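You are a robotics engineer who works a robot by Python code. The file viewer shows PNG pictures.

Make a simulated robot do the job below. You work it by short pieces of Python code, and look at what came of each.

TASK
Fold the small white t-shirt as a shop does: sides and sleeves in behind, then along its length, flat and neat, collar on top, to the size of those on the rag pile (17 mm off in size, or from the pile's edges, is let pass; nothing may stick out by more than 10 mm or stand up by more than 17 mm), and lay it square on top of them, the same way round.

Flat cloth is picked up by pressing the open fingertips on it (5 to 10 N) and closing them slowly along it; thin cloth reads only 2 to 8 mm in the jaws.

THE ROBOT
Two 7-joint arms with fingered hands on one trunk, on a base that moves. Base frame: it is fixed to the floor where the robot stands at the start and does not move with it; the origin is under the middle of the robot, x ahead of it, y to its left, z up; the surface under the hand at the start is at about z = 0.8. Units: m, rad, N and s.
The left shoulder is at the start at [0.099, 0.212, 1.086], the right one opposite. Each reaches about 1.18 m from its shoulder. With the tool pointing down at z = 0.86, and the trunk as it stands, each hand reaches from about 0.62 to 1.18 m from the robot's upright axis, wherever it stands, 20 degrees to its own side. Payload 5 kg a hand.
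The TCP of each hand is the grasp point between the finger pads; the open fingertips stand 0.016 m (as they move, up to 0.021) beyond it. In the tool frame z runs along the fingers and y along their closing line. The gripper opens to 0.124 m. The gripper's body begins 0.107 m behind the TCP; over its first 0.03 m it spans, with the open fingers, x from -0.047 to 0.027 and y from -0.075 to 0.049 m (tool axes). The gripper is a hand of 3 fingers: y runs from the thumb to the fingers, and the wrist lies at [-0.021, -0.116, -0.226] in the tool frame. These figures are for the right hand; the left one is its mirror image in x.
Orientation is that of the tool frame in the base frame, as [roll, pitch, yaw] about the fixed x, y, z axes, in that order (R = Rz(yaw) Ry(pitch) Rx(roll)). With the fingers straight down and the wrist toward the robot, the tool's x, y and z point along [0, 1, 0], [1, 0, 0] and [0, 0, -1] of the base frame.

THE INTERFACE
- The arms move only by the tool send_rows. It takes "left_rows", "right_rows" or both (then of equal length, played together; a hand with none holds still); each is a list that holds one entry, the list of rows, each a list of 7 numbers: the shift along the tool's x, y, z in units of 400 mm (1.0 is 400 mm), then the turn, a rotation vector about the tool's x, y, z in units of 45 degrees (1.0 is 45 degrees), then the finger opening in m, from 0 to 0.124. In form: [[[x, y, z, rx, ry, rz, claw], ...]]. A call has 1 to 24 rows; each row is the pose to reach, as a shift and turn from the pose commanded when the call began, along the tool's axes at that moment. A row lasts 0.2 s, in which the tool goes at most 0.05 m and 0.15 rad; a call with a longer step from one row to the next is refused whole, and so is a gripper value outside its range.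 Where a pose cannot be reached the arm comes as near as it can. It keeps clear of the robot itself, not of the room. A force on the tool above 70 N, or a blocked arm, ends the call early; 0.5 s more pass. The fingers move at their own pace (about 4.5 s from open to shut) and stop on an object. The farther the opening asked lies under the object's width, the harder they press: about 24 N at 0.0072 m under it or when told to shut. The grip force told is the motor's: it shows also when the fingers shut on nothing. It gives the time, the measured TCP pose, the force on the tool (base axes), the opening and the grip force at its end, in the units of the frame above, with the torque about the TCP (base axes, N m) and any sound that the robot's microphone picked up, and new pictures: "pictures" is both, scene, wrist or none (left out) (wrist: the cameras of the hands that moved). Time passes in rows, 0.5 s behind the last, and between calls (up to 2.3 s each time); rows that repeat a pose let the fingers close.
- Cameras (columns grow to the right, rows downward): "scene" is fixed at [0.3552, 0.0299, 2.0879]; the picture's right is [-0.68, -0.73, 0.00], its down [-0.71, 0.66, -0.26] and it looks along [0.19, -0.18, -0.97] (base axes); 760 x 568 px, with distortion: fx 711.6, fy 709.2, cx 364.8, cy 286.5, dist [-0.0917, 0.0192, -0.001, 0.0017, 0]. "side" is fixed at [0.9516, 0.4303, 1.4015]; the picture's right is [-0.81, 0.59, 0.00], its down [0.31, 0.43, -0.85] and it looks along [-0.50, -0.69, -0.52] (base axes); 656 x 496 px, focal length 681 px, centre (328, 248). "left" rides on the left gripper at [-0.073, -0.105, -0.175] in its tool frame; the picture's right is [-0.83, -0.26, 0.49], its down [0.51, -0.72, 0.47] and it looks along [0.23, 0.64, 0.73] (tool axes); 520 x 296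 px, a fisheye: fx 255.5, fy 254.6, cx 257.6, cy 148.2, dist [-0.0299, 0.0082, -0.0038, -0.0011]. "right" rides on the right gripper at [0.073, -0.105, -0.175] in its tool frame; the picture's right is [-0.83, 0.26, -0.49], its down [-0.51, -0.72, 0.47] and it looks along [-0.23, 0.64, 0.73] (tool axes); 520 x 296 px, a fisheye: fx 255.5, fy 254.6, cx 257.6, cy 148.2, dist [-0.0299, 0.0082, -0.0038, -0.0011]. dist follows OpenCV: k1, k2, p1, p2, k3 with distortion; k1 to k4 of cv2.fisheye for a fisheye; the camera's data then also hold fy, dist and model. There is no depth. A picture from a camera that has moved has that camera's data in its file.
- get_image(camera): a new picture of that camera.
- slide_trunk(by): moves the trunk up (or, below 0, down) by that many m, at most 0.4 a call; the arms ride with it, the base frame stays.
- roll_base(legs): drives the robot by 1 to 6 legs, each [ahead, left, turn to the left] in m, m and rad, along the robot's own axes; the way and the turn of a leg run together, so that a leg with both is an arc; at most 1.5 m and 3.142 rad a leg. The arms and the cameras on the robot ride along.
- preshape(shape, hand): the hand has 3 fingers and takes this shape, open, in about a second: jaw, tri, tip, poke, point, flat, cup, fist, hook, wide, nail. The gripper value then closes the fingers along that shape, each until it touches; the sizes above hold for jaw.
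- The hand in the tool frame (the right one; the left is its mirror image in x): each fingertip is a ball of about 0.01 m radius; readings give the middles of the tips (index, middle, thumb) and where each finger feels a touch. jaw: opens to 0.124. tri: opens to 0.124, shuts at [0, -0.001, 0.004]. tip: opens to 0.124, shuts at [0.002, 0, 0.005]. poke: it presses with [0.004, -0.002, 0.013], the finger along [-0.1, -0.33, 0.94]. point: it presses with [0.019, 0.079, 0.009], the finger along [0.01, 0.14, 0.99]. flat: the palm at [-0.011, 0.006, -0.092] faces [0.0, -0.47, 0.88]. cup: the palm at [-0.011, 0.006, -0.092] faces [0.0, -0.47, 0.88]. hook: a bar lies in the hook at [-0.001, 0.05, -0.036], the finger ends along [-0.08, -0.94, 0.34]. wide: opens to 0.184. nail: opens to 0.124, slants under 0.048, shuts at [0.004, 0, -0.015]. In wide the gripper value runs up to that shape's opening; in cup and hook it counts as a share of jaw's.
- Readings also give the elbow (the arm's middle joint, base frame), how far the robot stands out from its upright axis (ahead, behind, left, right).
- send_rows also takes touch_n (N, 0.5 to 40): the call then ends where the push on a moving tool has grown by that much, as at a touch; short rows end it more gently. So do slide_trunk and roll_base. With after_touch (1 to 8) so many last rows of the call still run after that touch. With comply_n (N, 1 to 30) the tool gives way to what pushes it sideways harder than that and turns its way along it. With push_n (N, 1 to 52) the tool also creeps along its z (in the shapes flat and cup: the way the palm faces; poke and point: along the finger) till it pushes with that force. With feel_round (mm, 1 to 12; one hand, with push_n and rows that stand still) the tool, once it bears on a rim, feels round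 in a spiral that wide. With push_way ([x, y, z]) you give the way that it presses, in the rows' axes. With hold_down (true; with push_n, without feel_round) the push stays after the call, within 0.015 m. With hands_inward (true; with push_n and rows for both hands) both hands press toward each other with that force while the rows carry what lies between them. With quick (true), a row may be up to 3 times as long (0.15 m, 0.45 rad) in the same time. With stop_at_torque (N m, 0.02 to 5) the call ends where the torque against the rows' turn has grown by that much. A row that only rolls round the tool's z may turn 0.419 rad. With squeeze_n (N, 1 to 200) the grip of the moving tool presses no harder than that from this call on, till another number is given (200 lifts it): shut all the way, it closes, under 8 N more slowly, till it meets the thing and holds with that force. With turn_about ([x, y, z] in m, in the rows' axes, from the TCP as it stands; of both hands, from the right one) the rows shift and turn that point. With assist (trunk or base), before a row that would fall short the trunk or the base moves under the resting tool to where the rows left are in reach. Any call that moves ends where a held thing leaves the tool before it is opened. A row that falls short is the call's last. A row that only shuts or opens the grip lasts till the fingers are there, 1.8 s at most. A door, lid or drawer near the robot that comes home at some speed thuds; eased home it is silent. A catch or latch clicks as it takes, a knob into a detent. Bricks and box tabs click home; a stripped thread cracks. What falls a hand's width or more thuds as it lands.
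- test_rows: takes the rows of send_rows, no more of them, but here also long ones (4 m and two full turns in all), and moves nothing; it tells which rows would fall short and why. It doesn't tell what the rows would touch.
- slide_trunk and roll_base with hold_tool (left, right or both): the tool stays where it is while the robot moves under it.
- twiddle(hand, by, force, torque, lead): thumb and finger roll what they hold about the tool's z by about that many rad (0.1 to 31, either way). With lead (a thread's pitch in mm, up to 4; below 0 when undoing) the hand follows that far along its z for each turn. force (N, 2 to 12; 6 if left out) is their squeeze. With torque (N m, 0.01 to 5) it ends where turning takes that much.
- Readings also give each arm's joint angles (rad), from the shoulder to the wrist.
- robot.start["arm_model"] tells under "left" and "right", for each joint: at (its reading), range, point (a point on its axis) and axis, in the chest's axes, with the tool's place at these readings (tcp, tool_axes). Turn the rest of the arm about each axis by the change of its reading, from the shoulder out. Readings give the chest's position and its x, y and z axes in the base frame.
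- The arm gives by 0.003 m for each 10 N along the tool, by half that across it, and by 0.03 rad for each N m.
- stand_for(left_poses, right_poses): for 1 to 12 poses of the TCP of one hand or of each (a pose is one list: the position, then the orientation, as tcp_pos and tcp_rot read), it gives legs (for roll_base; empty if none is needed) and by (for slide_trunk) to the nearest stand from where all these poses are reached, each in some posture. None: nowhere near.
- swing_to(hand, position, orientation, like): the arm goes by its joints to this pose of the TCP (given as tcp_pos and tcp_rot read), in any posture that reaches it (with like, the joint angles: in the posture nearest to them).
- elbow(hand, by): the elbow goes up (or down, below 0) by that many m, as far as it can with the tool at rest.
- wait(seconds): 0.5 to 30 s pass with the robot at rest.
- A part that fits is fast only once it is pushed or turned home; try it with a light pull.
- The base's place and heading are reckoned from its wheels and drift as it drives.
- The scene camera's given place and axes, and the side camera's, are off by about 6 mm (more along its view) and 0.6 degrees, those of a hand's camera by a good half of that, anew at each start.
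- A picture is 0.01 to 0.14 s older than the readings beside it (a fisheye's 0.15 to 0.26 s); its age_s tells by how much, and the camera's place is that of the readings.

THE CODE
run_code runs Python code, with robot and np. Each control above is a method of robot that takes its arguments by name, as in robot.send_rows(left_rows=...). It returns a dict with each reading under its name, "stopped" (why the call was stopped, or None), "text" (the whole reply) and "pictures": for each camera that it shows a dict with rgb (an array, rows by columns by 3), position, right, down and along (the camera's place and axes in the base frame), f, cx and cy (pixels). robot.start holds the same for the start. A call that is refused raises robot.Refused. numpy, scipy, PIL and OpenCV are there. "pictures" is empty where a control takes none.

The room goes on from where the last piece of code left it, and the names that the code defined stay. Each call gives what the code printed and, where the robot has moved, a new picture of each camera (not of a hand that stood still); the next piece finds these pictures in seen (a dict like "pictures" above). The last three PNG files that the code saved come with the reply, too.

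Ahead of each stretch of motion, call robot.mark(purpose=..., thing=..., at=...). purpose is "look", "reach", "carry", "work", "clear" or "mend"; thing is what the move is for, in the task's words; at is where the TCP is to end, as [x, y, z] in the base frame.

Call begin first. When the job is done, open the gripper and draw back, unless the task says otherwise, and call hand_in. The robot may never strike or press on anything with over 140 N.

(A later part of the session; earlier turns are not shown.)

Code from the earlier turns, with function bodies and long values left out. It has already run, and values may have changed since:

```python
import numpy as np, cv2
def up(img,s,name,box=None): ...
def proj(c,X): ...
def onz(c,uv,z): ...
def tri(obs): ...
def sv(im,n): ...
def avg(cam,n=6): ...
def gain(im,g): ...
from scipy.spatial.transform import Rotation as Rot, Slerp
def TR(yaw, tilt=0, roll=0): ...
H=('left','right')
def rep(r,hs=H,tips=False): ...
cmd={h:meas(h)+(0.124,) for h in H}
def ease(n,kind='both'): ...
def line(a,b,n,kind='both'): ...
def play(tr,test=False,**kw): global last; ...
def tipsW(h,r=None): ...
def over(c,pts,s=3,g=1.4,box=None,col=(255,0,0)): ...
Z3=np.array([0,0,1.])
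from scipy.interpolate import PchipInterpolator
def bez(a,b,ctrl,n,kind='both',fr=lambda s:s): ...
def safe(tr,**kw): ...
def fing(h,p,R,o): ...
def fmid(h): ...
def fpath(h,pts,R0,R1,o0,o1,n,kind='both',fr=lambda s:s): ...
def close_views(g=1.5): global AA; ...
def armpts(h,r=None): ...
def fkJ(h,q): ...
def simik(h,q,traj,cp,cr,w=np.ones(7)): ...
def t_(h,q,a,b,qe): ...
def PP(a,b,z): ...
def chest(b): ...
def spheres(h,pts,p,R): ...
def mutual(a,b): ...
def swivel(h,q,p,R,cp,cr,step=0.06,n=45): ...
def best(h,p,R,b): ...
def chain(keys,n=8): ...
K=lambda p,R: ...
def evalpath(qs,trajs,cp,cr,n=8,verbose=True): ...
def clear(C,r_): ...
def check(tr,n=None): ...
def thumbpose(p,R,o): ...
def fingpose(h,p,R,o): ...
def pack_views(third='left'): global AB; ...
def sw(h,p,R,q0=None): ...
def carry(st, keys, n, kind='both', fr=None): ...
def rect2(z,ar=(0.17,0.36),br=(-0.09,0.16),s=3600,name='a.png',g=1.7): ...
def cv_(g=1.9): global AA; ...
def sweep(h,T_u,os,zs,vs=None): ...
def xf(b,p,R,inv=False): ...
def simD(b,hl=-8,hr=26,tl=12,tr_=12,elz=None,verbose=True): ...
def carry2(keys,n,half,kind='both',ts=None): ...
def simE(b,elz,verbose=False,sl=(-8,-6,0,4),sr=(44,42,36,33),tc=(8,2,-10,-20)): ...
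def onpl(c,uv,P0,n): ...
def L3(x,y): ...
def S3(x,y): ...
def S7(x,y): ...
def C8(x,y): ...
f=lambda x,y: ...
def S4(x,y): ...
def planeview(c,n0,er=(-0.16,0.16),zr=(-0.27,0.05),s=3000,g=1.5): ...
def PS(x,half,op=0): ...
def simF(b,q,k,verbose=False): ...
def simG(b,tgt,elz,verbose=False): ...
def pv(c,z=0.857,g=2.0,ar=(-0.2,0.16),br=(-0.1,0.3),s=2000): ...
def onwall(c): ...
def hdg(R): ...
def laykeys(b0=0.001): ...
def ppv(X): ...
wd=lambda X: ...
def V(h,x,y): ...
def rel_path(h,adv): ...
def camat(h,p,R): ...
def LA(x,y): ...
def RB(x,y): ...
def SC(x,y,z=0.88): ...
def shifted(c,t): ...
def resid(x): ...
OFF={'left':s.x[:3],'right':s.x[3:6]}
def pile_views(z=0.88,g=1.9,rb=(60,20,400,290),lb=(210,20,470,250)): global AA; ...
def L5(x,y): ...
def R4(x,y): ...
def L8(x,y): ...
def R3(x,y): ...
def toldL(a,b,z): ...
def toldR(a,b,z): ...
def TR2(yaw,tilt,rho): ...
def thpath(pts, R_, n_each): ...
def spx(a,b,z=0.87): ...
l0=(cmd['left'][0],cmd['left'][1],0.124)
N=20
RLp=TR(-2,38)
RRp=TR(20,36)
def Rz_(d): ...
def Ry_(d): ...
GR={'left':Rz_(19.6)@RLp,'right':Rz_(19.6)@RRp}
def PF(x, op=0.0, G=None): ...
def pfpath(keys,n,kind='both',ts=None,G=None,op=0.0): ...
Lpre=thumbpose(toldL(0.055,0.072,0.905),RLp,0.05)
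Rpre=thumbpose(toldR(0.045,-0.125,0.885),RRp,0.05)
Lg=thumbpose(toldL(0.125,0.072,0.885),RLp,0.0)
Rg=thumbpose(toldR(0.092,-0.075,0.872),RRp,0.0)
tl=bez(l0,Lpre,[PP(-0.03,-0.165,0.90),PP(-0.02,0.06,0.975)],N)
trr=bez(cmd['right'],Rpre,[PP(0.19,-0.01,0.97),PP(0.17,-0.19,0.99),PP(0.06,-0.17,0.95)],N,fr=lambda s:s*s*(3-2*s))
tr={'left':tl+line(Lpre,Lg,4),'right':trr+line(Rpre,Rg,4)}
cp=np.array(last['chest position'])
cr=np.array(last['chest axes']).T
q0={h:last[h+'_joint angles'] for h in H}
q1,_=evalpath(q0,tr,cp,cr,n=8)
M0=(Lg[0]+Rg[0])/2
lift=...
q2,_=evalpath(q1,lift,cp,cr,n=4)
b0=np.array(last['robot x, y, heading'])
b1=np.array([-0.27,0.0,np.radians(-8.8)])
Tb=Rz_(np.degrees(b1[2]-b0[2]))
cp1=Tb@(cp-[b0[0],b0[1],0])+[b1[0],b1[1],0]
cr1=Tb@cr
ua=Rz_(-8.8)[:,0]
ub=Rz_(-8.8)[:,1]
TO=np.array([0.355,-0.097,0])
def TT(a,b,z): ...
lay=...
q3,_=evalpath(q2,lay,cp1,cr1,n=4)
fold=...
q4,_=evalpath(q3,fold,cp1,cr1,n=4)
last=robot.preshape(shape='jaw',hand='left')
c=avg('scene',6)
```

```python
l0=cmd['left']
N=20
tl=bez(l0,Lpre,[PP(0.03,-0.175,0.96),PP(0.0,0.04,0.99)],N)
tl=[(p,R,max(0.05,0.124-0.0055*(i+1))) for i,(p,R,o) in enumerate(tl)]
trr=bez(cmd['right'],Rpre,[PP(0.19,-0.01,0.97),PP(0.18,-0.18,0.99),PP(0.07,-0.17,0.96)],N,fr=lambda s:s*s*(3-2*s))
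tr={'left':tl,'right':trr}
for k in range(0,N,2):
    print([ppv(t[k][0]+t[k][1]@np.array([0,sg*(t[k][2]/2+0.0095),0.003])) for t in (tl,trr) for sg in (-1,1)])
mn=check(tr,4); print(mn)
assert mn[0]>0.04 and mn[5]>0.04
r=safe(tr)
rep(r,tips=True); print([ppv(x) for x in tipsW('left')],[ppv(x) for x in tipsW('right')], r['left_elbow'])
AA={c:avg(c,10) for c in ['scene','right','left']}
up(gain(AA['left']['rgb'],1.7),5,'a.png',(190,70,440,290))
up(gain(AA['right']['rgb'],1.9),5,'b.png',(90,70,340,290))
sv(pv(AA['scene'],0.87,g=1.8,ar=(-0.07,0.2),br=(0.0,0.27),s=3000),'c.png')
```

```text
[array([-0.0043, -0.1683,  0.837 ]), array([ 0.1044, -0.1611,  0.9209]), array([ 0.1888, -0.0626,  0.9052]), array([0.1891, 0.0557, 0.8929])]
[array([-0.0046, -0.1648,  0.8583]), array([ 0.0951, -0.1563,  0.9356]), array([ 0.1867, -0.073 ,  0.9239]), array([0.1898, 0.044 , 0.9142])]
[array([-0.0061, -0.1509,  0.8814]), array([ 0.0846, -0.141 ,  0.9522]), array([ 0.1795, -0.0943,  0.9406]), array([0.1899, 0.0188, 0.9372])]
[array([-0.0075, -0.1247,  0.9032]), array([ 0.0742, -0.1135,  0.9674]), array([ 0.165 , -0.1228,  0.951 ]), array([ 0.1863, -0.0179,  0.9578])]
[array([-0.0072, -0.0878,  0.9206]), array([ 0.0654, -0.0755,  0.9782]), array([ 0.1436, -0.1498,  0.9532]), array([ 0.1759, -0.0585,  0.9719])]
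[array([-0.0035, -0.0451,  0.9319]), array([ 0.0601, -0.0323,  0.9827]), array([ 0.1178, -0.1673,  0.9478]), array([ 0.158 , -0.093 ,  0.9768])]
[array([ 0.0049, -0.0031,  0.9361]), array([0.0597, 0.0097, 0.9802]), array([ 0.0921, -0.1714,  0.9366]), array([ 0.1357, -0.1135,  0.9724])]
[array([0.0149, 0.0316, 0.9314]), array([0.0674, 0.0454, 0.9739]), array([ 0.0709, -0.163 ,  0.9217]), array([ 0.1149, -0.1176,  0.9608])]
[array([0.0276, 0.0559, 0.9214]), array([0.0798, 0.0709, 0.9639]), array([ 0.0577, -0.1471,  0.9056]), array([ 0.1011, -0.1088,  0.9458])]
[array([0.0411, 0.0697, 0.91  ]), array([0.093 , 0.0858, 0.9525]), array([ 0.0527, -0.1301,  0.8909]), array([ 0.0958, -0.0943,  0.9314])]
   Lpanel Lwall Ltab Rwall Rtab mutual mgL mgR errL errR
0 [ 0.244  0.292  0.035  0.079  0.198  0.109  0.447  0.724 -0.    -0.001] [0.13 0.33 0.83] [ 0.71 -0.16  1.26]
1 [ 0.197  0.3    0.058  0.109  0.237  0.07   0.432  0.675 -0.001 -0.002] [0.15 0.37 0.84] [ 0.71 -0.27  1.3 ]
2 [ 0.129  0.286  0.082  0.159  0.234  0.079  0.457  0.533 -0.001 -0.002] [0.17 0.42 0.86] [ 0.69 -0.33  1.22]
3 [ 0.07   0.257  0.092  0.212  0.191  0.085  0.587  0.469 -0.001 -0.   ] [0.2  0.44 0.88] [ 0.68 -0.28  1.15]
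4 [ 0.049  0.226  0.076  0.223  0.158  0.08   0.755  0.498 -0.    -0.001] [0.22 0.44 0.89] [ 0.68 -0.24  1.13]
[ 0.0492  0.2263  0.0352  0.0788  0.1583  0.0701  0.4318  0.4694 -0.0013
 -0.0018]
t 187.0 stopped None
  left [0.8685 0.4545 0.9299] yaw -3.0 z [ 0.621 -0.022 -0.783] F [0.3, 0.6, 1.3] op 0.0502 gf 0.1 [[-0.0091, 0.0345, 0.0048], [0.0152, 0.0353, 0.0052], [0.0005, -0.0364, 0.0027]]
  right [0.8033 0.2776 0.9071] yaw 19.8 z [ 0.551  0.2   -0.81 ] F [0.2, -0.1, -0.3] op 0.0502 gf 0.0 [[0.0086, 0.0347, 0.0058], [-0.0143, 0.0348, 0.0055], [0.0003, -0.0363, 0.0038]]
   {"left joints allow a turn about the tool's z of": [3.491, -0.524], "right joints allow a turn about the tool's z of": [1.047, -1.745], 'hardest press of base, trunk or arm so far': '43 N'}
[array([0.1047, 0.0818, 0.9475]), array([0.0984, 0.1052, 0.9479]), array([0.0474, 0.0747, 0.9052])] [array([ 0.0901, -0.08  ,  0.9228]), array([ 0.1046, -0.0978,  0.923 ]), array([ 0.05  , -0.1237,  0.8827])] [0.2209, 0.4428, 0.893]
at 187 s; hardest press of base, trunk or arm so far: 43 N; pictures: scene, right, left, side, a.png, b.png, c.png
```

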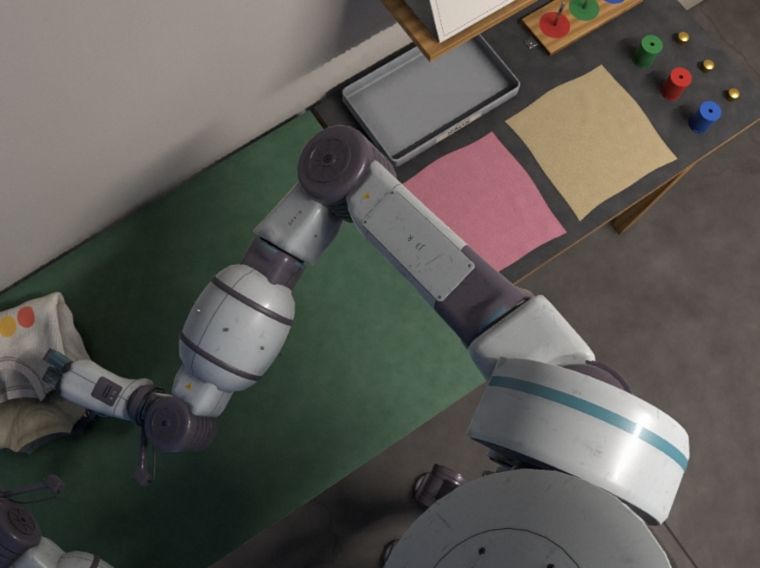

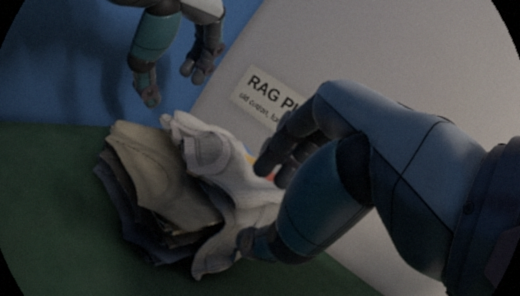

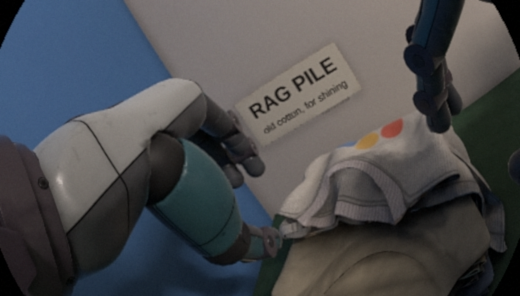

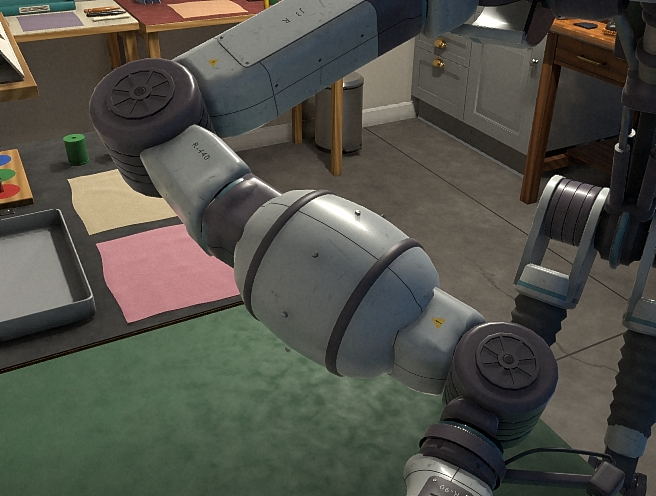

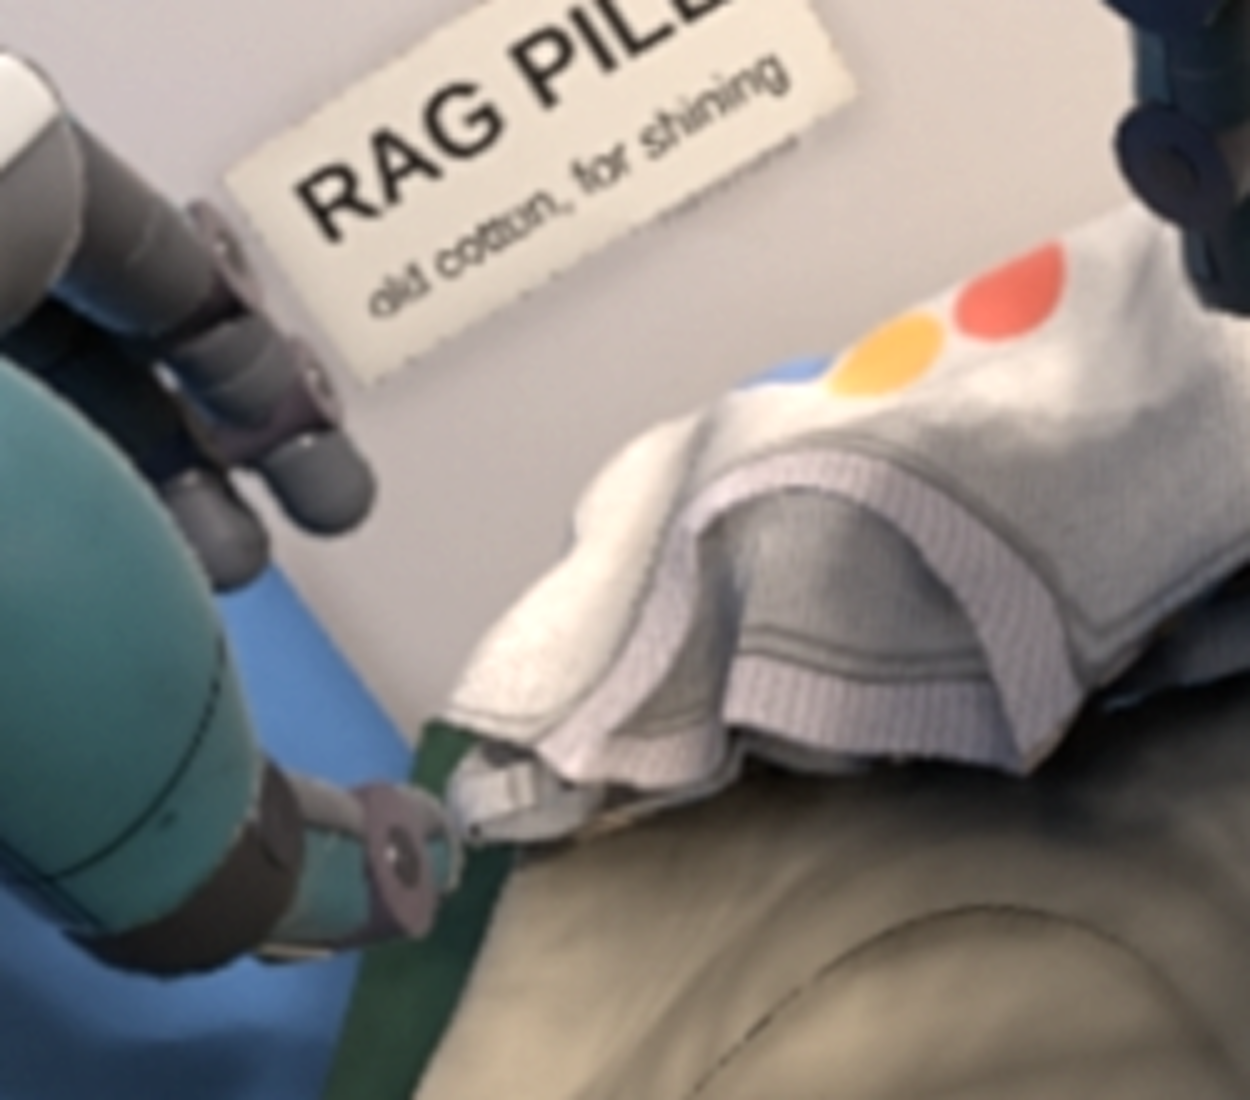

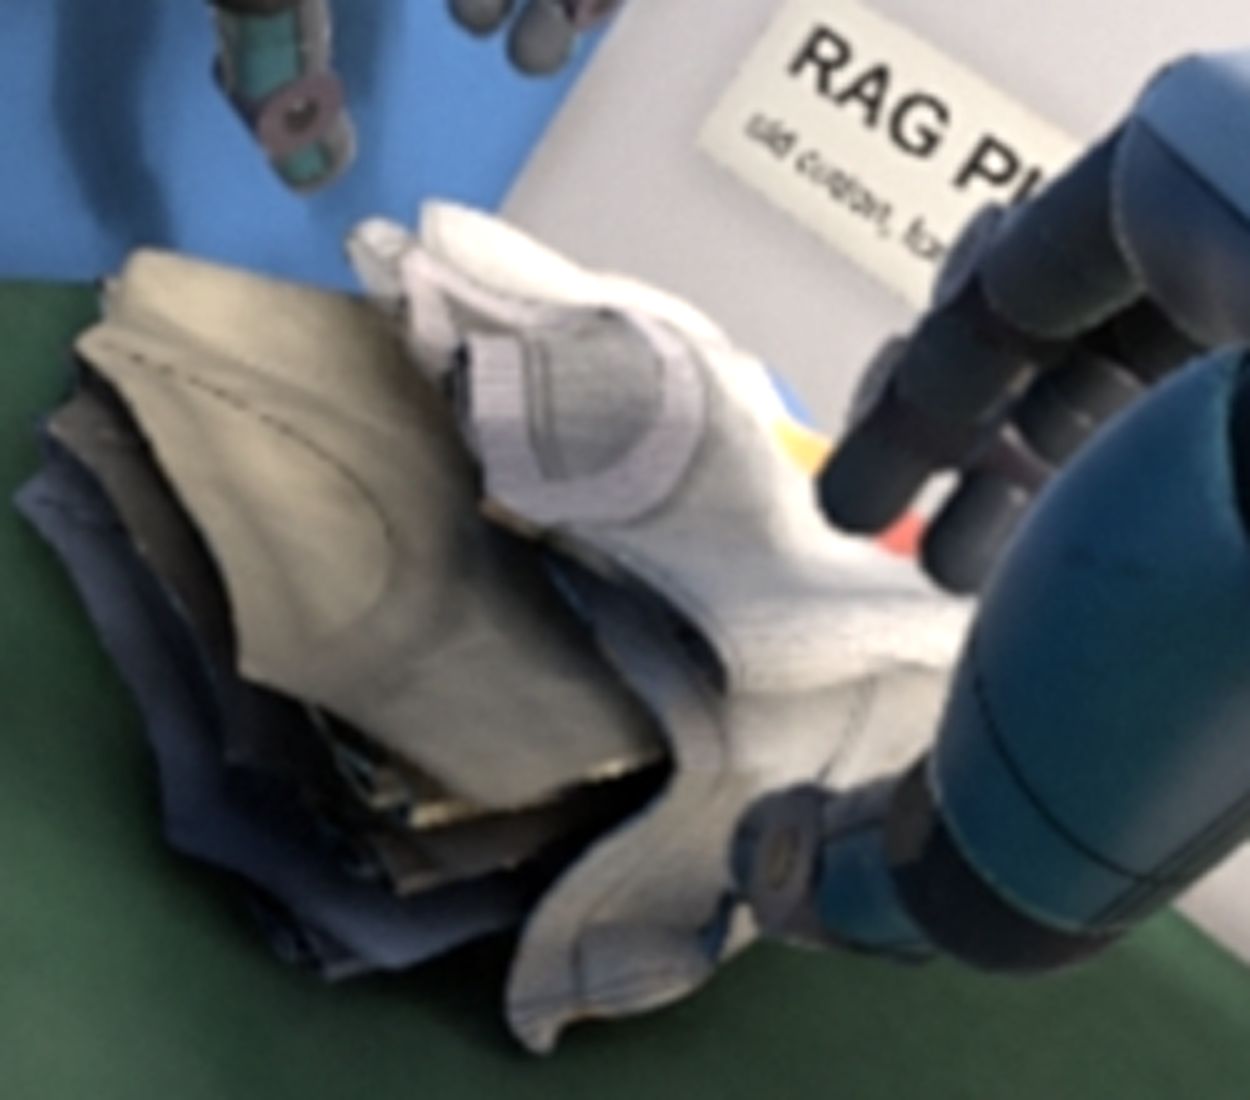

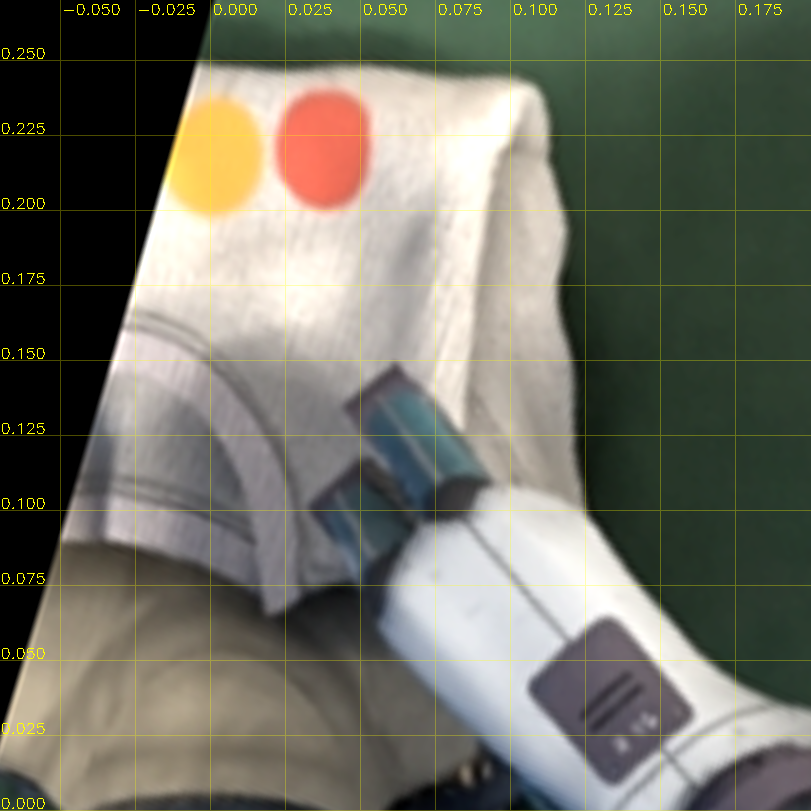

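```python
cS=AA['scene']; cL=shifted(AA['left'],OFF['left']); cR=shifted(AA['right'],OFF['right'])
for n,obs in [('collar tip R',[(cS,spx(0.064,-0.02)),(cR,(186.9,169.5)),(cL,(394.9,223.9))]),
              ('sh corner R',[(cS,spx(0.081,-0.084)),(cR,(235.1,207.5))]),
              ('sh corner L',[(cR,(174.5,110.5)),(cL,(278.1,212.5))]),
              ('tube L',[(cR,(159.5,117.5)),(cL,(279.5,227.5))]),
              ('junction L',[(cR,(173,120)),(cL,(297.5,218.5))]),
              ('neck ridge',[(cR,(183.3,136.5)),(cL,(334.5,213.5)),(cS,spx(0.091,0.037))]),
              ('L thumb',[(cR,(150.5,100.5)),(cL,tuple(proj(AA['left'],tipsW('left')[2])[0]))])]:
    X,e=tri(obs); print(n,ppv(X),e)
TL,TRr=tipsW('left'),tipsW('right')
sv(over(cR,list(TL+OFF['left'])+list(TRr+OFF['right']),s=7,g=1.7,box=(130,60,300,250)),'b.png')
sv(over(cL,list(TL+OFF['left'])+list(TRr+OFF['right']),s=10,g=1.5,box=(240,170,350,260)),'a.png')
up(gain(AA['right']['rgb'],2.6),12,'c.png',(180,160,270,240))
```

```text
collar tip R [ 0.0656 -0.0211  0.8714] [array([-0.1, -1.2]), array([-1.5, -2.1]), array([2.7, 1.2])]
sh corner R [ 0.0799 -0.0859  0.8741] [array([ 0.3, -0.2]), array([-0.4, -0.5])]
sh corner L [0.13   0.1029 0.8829] [array([ 0.1, -0. ]), array([-0. ,  0.2])]
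tube L [0.1175 0.1075 0.8667] [array([ 2.7, -1. ]), array([-0.2,  3.9])]
junction L [0.1098 0.0742 0.8798] [array([ 0.4, -0.1]), array([-0. ,  0.6])]
neck ridge [0.0892 0.0282 0.8842] [array([-1.5, -2.6]), array([0.8, 1.6]), array([ 1.1, -1.8])]
L thumb [0.0681 0.0855 0.8947] [array([ 1.1, -0.2]), array([-0.3,  1.7])]
at 187 s; hardest press of base, trunk or arm so far: 43 N; pictures: b.png, a.png, c.png
```

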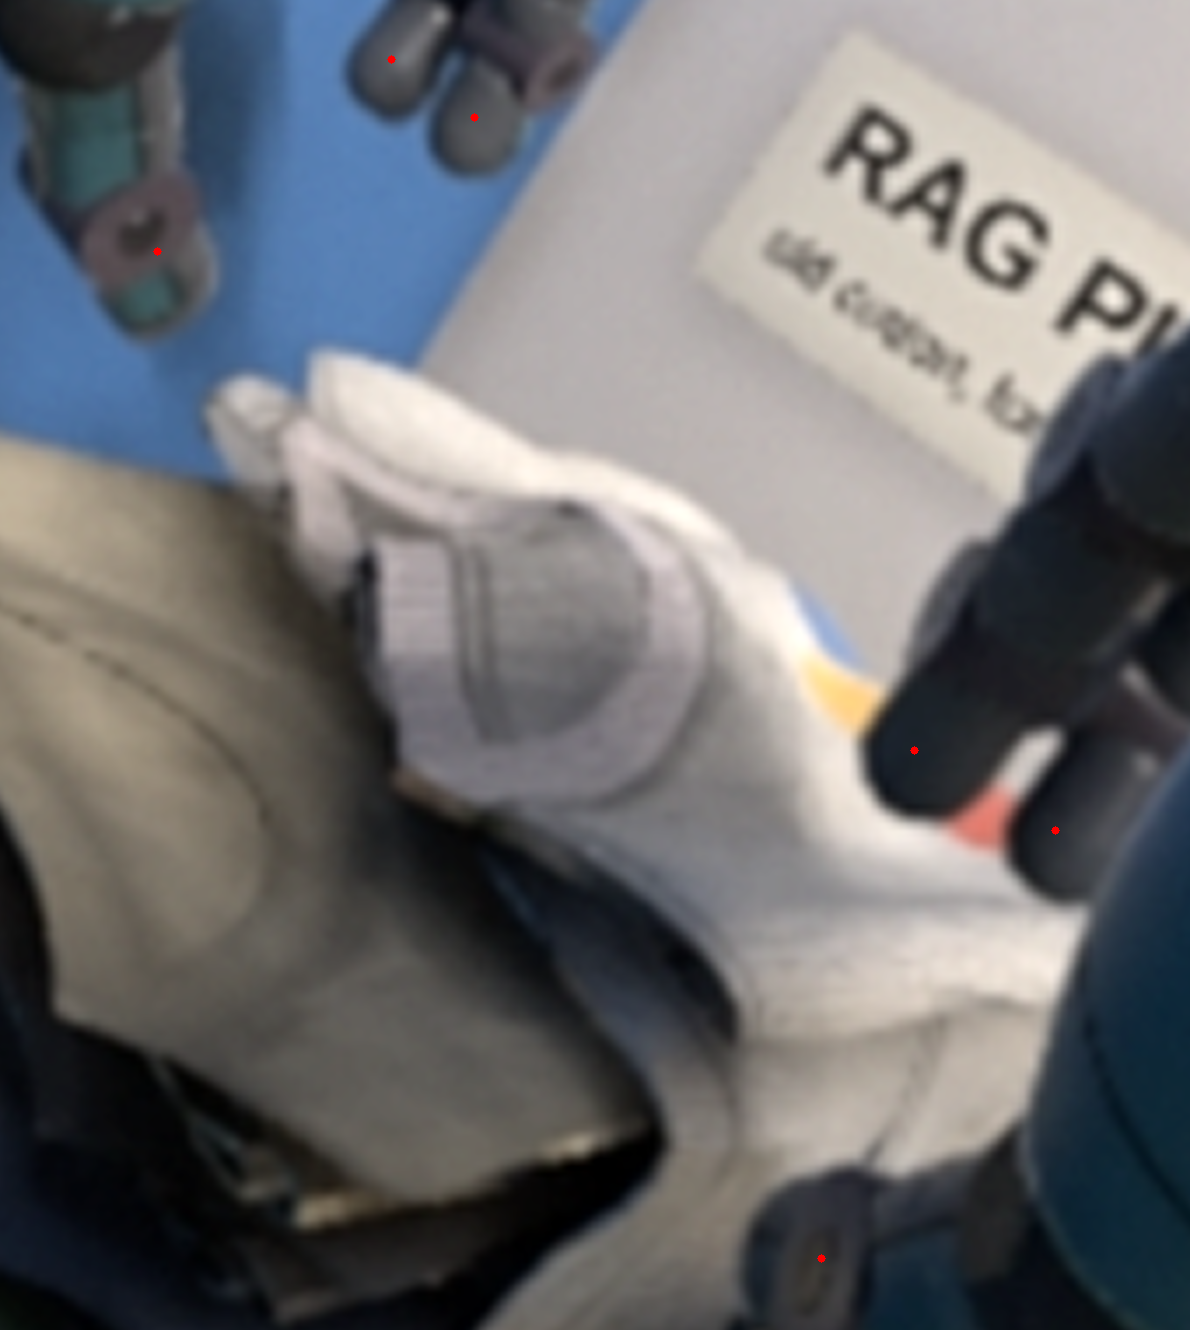

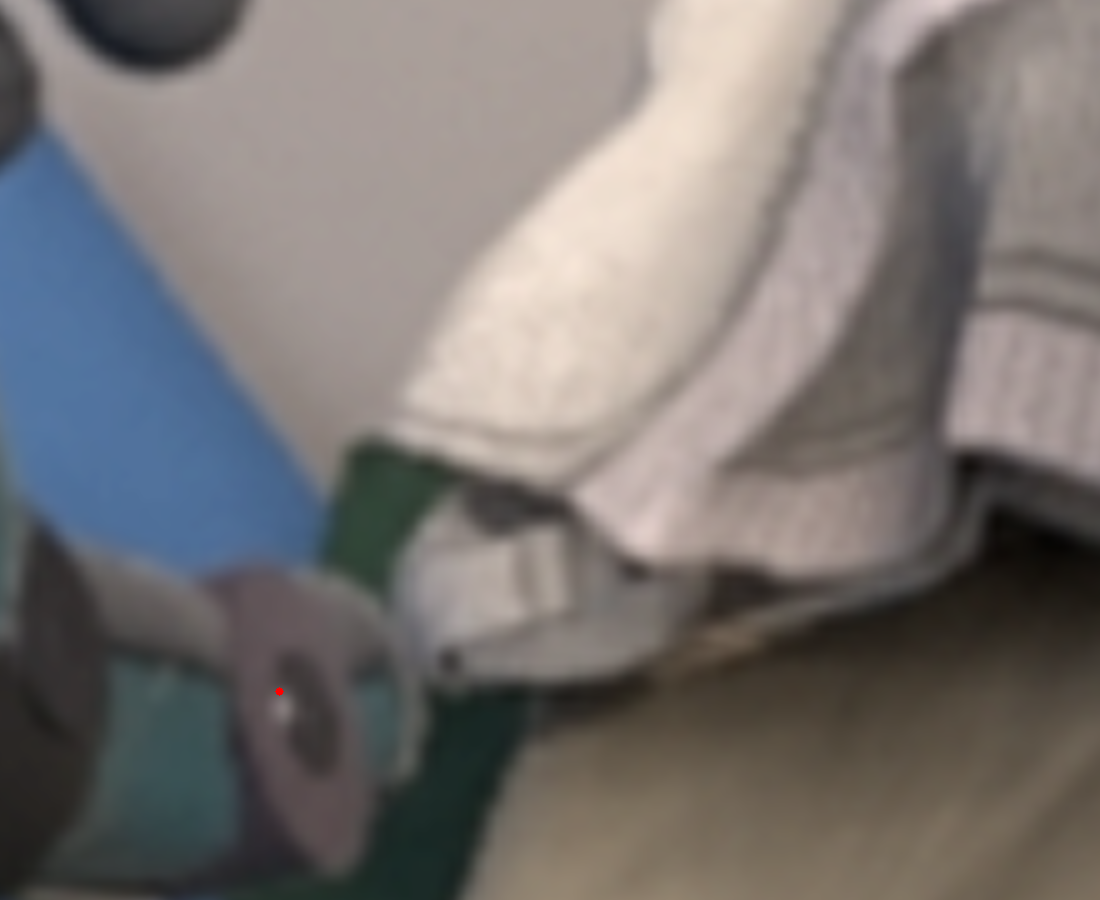

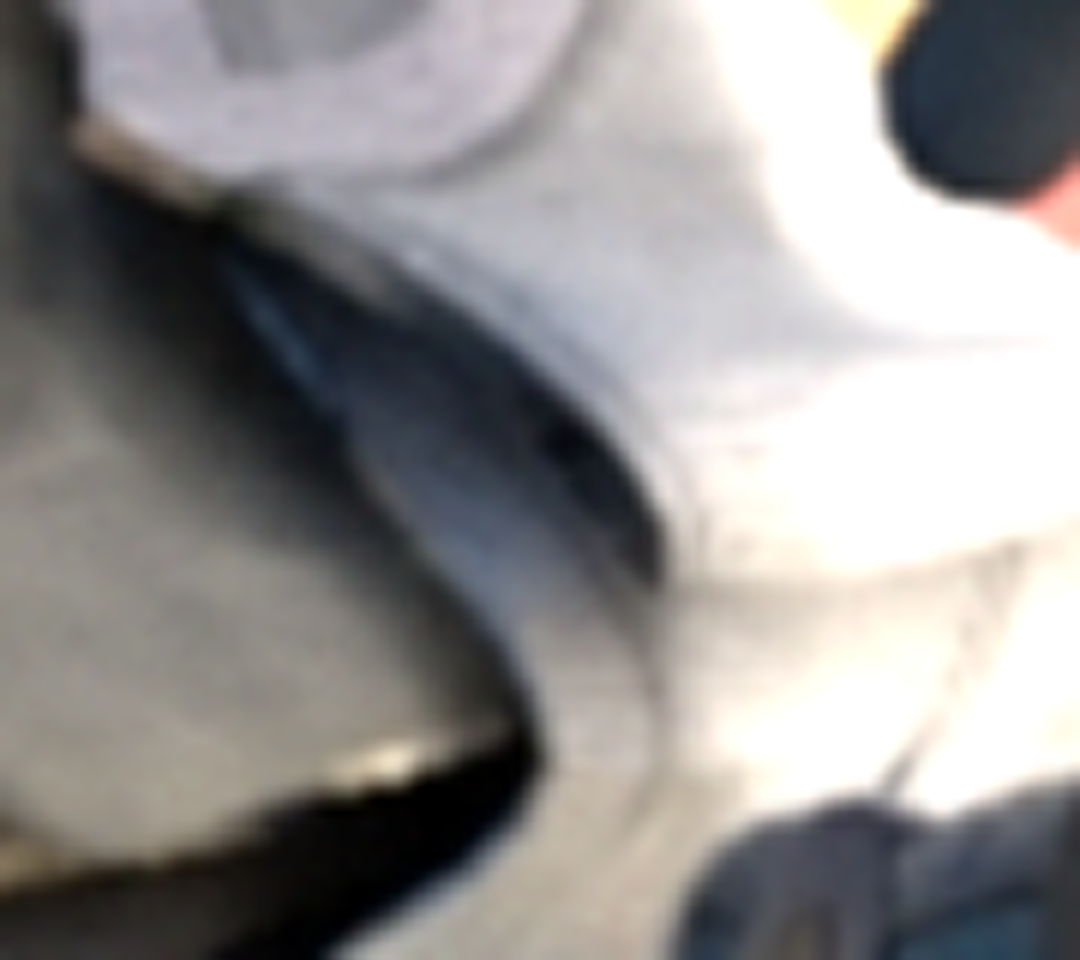

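```python
print('tube bottom on z=.86',ppv(onz(cL,(285.5,238),0.86)))
RLp=TR2(2,38,6); RRp=TR(26,36)
L1=thumbpose(toldL(0.096,0.100,0.890),RLp,0.05)
R1=thumbpose(toldR(0.084,-0.110,0.869),RRp,0.05)
Lg=thumbpose(toldL(0.14,0.088,0.875),RLp,0.0)
Rg=thumbpose(toldR(0.094,-0.080,0.875),RRp,0.0)
tr={'left':line(cmd['left'],L1,7),'right':line(cmd['right'],R1,7)}
mn=check({'left':tr['left']+line(L1,Lg,7),'right':tr['right']+line(R1,Rg,7)},7); print(mn)
print([ppv(L1[0]+RLp@np.array(v)) for v in ([-0.009,0.035,0.005],[0.015,0.035,0.005],[0.037,0.06,-0.04])])
```

```text
tube bottom on z=.86 [0.1114 0.1016 0.86  ]
   Lpanel Lwall Ltab Rwall Rtab mutual mgL mgR errL errR
0 [ 0.05   0.18   0.053  0.214  0.142  0.082  0.681  0.581 -0.    -0.   ] [0.26 0.41 0.89] [ 0.69 -0.26  1.14]
1 [ 0.059  0.158  0.035  0.214  0.134  0.052  0.625  0.665 -0.    -0.   ] [0.27 0.39 0.89] [ 0.69 -0.24  1.13]
[ 0.0498  0.1584  0.0349  0.2142  0.1336  0.0517  0.6254  0.5806 -0.0005
 -0.0002]
[array([0.1449, 0.1098, 0.93  ]), array([0.1362, 0.132 , 0.9326]), array([0.1226, 0.1444, 0.9854])]
at 187 s; hardest press of base, trunk or arm so far: 43 N; pictures: none, as the robot has not moved
```

```python
prevA=AA
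robot.mark(purpose='mend',thing='small white t-shirt',at=list(map(float,Lg[0])))
r=safe(tr)
rep(r,tips=True); print([ppv(x+OFF['left']) for x in tipsW('left')],[ppv(x+OFF['right']) for x in tipsW('right')], r['left_elbow'])
AA={c:avg(c,10) for c in ['scene','right','left']}
cS=AA['scene']; cL=shifted(AA['left'],OFF['left']); cR=shifted(AA['right'],OFF['right'])
TL,TRr=tipsW('left'),tipsW('right')
sv(over(cR,list(TL+OFF['left'])+list(TRr+OFF['right']),s=6,g=1.9,box=(100,60,300,280)),'b.png')
sv(over(cL,list(TL+OFF['left'])+list(TRr+OFF['right']),s=6,g=1.6,box=(210,100,450,280)),'a.png')
```

```text
t 188.8 stopped None
  left [0.9162 0.4658 0.9145] yaw -3.4 z [ 0.618  0.103 -0.779] F [0.0, 0.9, 0.5] op 0.0502 gf 0.0 [[-0.0091, 0.0345, 0.0048], [0.0152, 0.0353, 0.0052], [0.0005, -0.0364, 0.0027]]
  right [0.845  0.2802 0.8912] yaw 25.8 z [ 0.531  0.253 -0.809] F [0.4, -0.5, -0.4] op 0.0502 gf 0.1 [[0.0086, 0.0347, 0.0058], [-0.0143, 0.0348, 0.0055], [0.0003, -0.0363, 0.0038]]
   {"left joints allow a turn about the tool's z of": [3.665, -0.524], "right joints allow a turn about the tool's z of": [1.571, -5.934], 'hardest press of base, trunk or arm so far': '43 N'}
[array([0.1547, 0.1076, 0.931 ]), array([0.1468, 0.1304, 0.9338]), array([0.0965, 0.1003, 0.8899])] [array([ 0.1182, -0.0637,  0.9053]), array([ 0.1344, -0.0799,  0.9056]), array([ 0.083 , -0.1113,  0.8651])] [0.2639, 0.416, 0.8951]
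at 189 s; hardest press of base, trunk or arm so far: 43 N; pictures: scene, right, left, side, b.png, a.png
```

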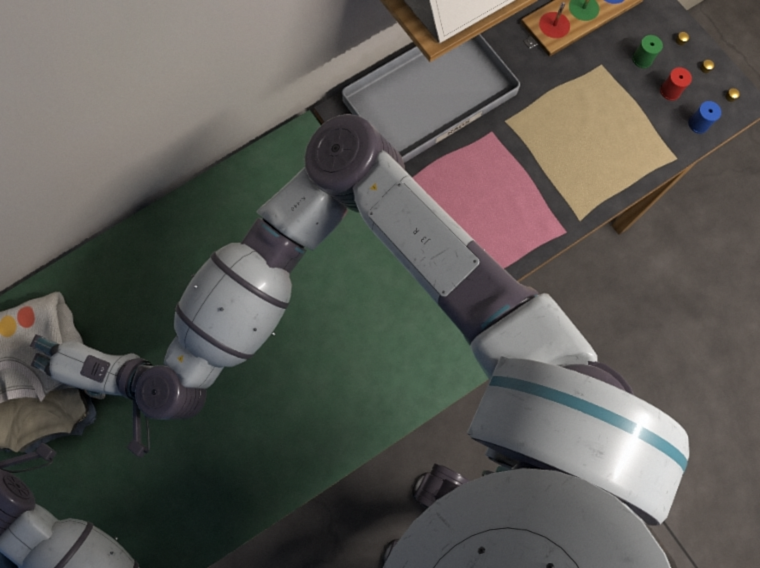

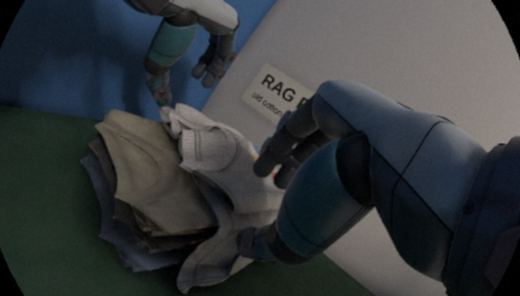

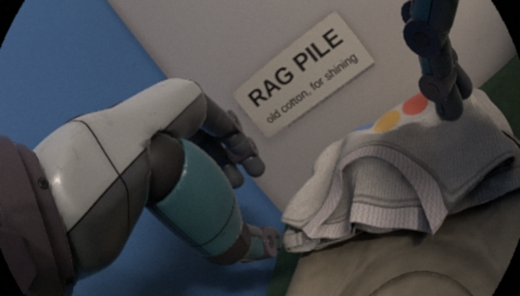

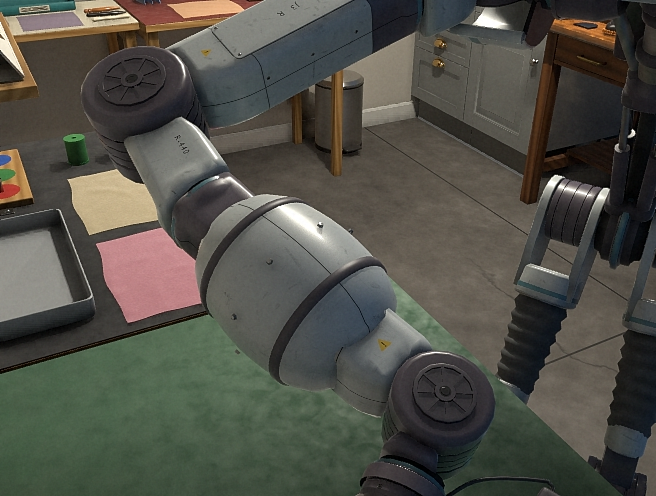

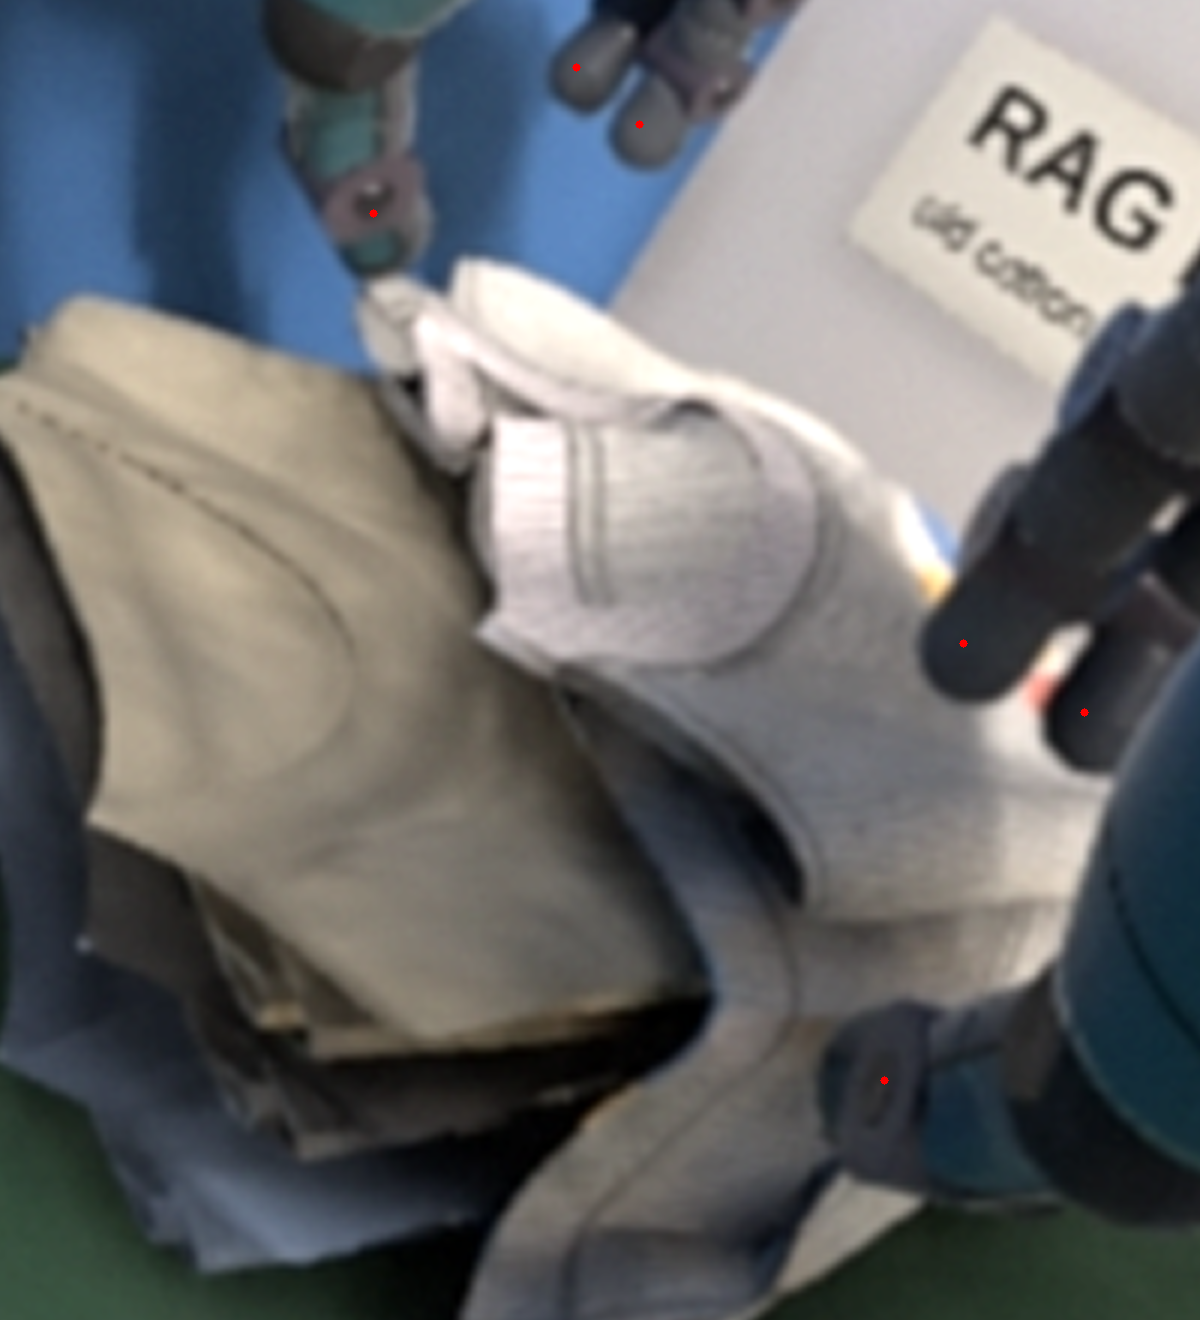

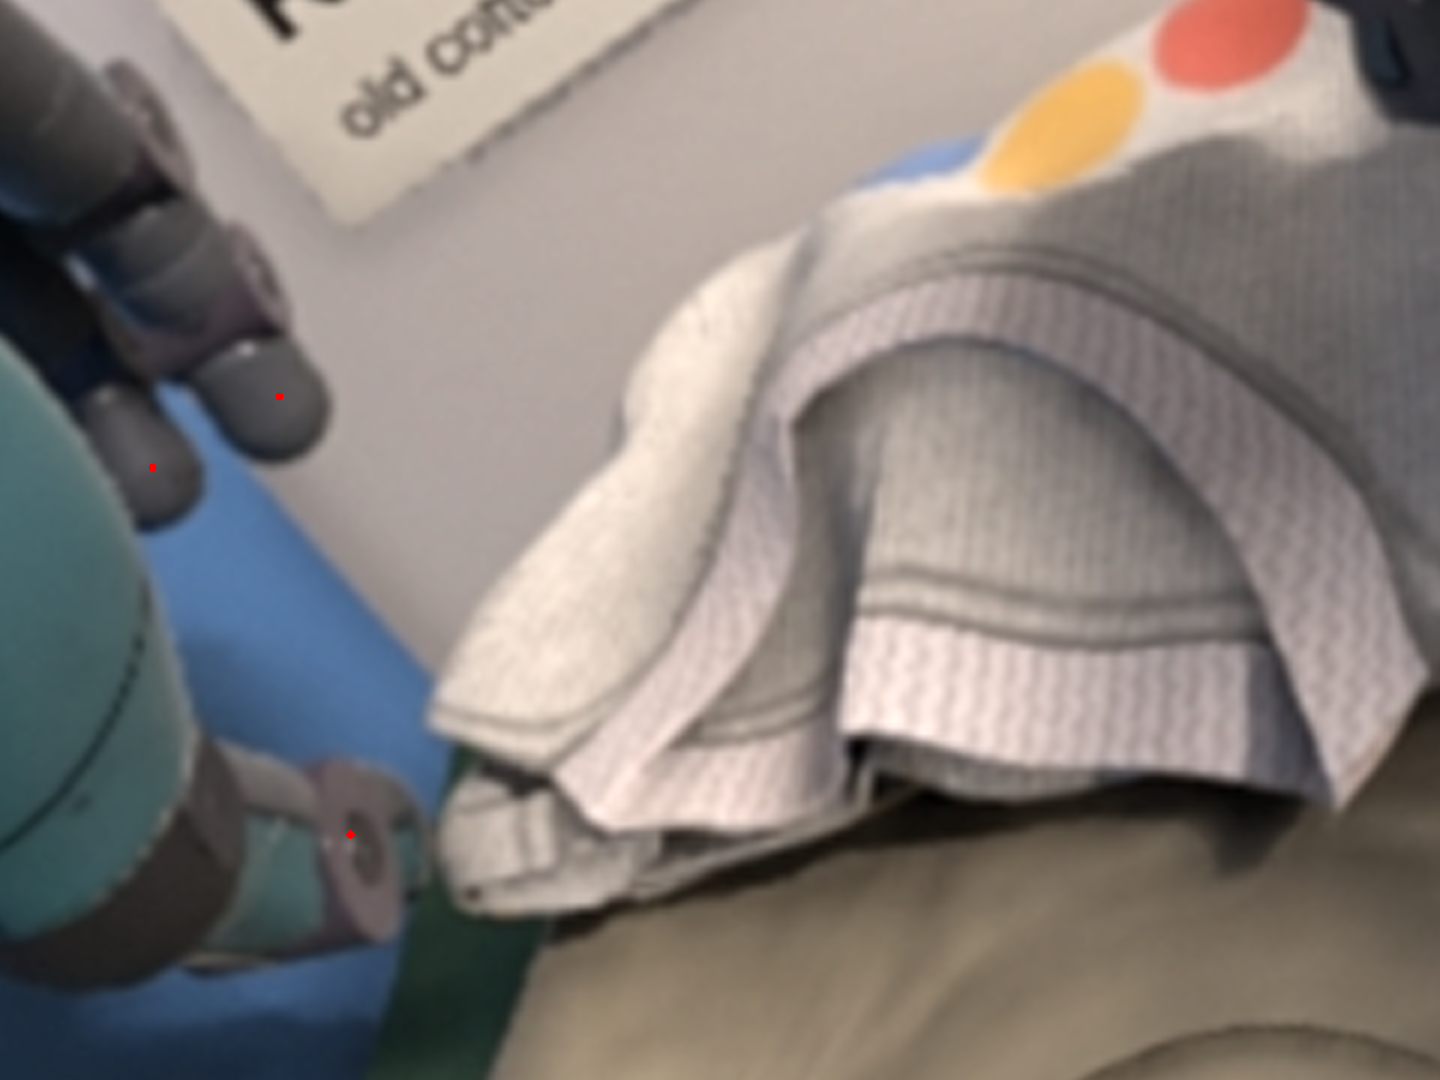

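```python
pL=shifted(prevA['left'],OFF['left']); pR=shifted(prevA['right'],OFF['right'])
def px(x,y,box,s): return (box[0]+x/s-0.5,box[1]+y/s-0.5)
bl=(210,100); br=(100,60)
for n,obs in [('sh corner L',[(pR,(174.5,110.5)),(pL,(278.1,212.5)),(cR,px(458,262,br,6)),(cL,px(428,718,bl,6))]),
              ('sh corner L left only',[(pL,(278.1,213)),(cL,px(428,718,bl,6))]),
              ('junction L left only',[(pL,px(570,492,(240,170),10)),(cL,px(553,772,bl,6))]),
              ('junction L',[(pL,px(570,492,(240,170),10)),(cL,px(553,772,bl,6)),(cR,px(440,300,br,6))]),
              ('hem dot left only',[(pL,px(450,660,(240,170),10)),(cL,px(472,893,bl,6))]),
              ('hem flap corner left only',[(pL,px(562,525,(240,170),10)),(cL,px(548,795,bl,6))]),
              ('collar tip L left only',[(pL,px(630,560,(240,170),10)),(cL,px(608,830,bl,6))]),
              ('sh corner R right only',[(pR,px(665,580,(180,160),12)),(cR,px(805,908,br,6))]),
              ('hem edge R right only',[(pR,px(540,765,(180,160),12)),(cR,px(715,1010,br,6))]),
              ]:
    X,e=tri(obs); print(n,ppv(X),[tuple(x) for x in e])
```

```text
sh corner L [0.1245 0.0997 0.8856] [(np.float64(-0.6), np.float64(-1.2)), (np.float64(-0.4), np.float64(0.7)), (np.float64(0.6), np.float64(0.5)), (np.float64(1.7), np.float64(-0.5))]
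sh corner L left only [0.1126 0.0908 0.8927] [(np.float64(-0.2), np.float64(-0.2)), (np.float64(0.2), np.float64(0.3))]
junction L left only [0.0936 0.0645 0.8912] [(np.float64(-0.1), np.float64(-0.1)), (np.float64(0.2), np.float64(0.2))]
junction L [0.1009 0.0697 0.8863] [(np.float64(-0.5), np.float64(0.2)), (np.float64(0.9), np.float64(-0.6)), (np.float64(-0.2), np.float64(-0.1))]
hem dot left only [0.0887 0.0832 0.8804] [(np.float64(-0.3), np.float64(-0.3)), (np.float64(0.4), np.float64(0.4))]
hem flap corner left only [0.0929 0.0669 0.8885] [(np.float64(-0.2), np.float64(-0.2)), (np.float64(0.3), np.float64(0.3))]
collar tip L left only [0.0887 0.0602 0.8847] [(np.float64(0.3), np.float64(0.3)), (np.float64(-0.5), np.float64(-0.3))]
sh corner R right only [ 0.0961 -0.08    0.8655] [(np.float64(0.2), np.float64(-0.4)), (np.float64(-0.3), np.float64(0.5))]
hem edge R right only [ 0.0758 -0.0888  0.8557] [(np.float64(0.2), np.float64(-0.5)), (np.float64(-0.2), np.float64(0.6))]
at 189 s; hardest press of base, trunk or arm so far: 43 N; pictures: none, as the robot has not moved
```

```python
def thumb_of(h):
    p,R,o=cmd[h]; return p+R@np.array([0,-(o/2+0.0095),0.003])
tl=thpath([(thumb_of('left'),0.05),(toldL(0.108,0.101,0.878),0.05),(toldL(0.128,0.092,0.877),0.045),(toldL(0.131,0.081,0.881),0.03),(toldL(0.131,0.081,0.885),0.0)],RLp,[3,3,3,6])
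trr=thpath([(thumb_of('right'),0.05),(toldR(0.092,-0.104,0.870),0.05),(toldR(0.096,-0.091,0.873),0.045),(toldR(0.098,-0.080,0.876),0.03),(toldR(0.098,-0.079,0.878),0.0)],RRp,[3,3,3,6])
tr={'left':tl+[tl[-1]],'right':trr+[trr[-1]]}
mn=check(tr,8); print(mn)
r=safe(tr)
rep(r,tips=True); print([ppv(x+OFF['left']) for x in tipsW('left')],[ppv(x+OFF['right']) for x in tipsW('right')], r['left_elbow'])
AA={c:avg(c,8) for c in ['scene','right','left']}
up(gain(AA['right']['rgb'],1.9),6,'b.png',(100,60,300,280))
up(gain(AA['left']['rgb'],1.6),6,'a.png',(210,100,450,280))
```

```text
Lpanel Lwall Ltab Rwall Rtab mutual mgL mgR errL errR
0 [ 0.058  0.152  0.041  0.201  0.143  0.051  0.622  0.667 -0.    -0.   ] [0.28 0.39 0.89] [ 0.69 -0.24  1.14]
1 [ 0.083  0.157  0.037  0.202  0.137  0.045  0.618  0.704 -0.    -0.   ] [0.27 0.39 0.88] [ 0.69 -0.24  1.14]
[ 0.0575  0.1518  0.0367  0.2006  0.1366  0.0453  0.6182  0.667  -0.0001
 -0.    ]
t 192.4 stopped None
  left [0.9229 0.437  0.8943] yaw -3.4 z [ 0.618  0.104 -0.779] F [0.4, 1.0, 0.9] op 0.0 gf 8.2 [[-0.0086, 0.0052, 0.0057], [0.0155, 0.0052, 0.005], [0.0009, -0.0111, 0.0049]]
  right [0.8499 0.2958 0.8863] yaw 25.7 z [ 0.532  0.252 -0.808] F [1.1, -0.4, 2.3] op 0.0 gf 20.7 [[0.0085, 0.0098, 0.0072], [-0.0163, 0.007, 0.0066], [-0.001, -0.012, 0.0064]]
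   {"left joints allow a turn about the tool's z of": [4.189, -0.349], "right joints allow a turn about the tool's z of": [1.92, -5.934], 'hardest press of base, trunk or arm so far': '43 N'}
[array([0.1489, 0.077 , 0.892 ]), array([0.1398, 0.0991, 0.8953]), array([0.1327, 0.082 , 0.8837])] [array([ 0.1041, -0.0612,  0.8846]), array([ 0.1199, -0.0805,  0.8835]), array([ 0.0982, -0.0808,  0.8724])] [0.2669, 0.3922, 0.8851]
at 194 s; hardest press of base, trunk or arm so far: 43 N; pictures: scene, right, left, side, b.png, a.png
```

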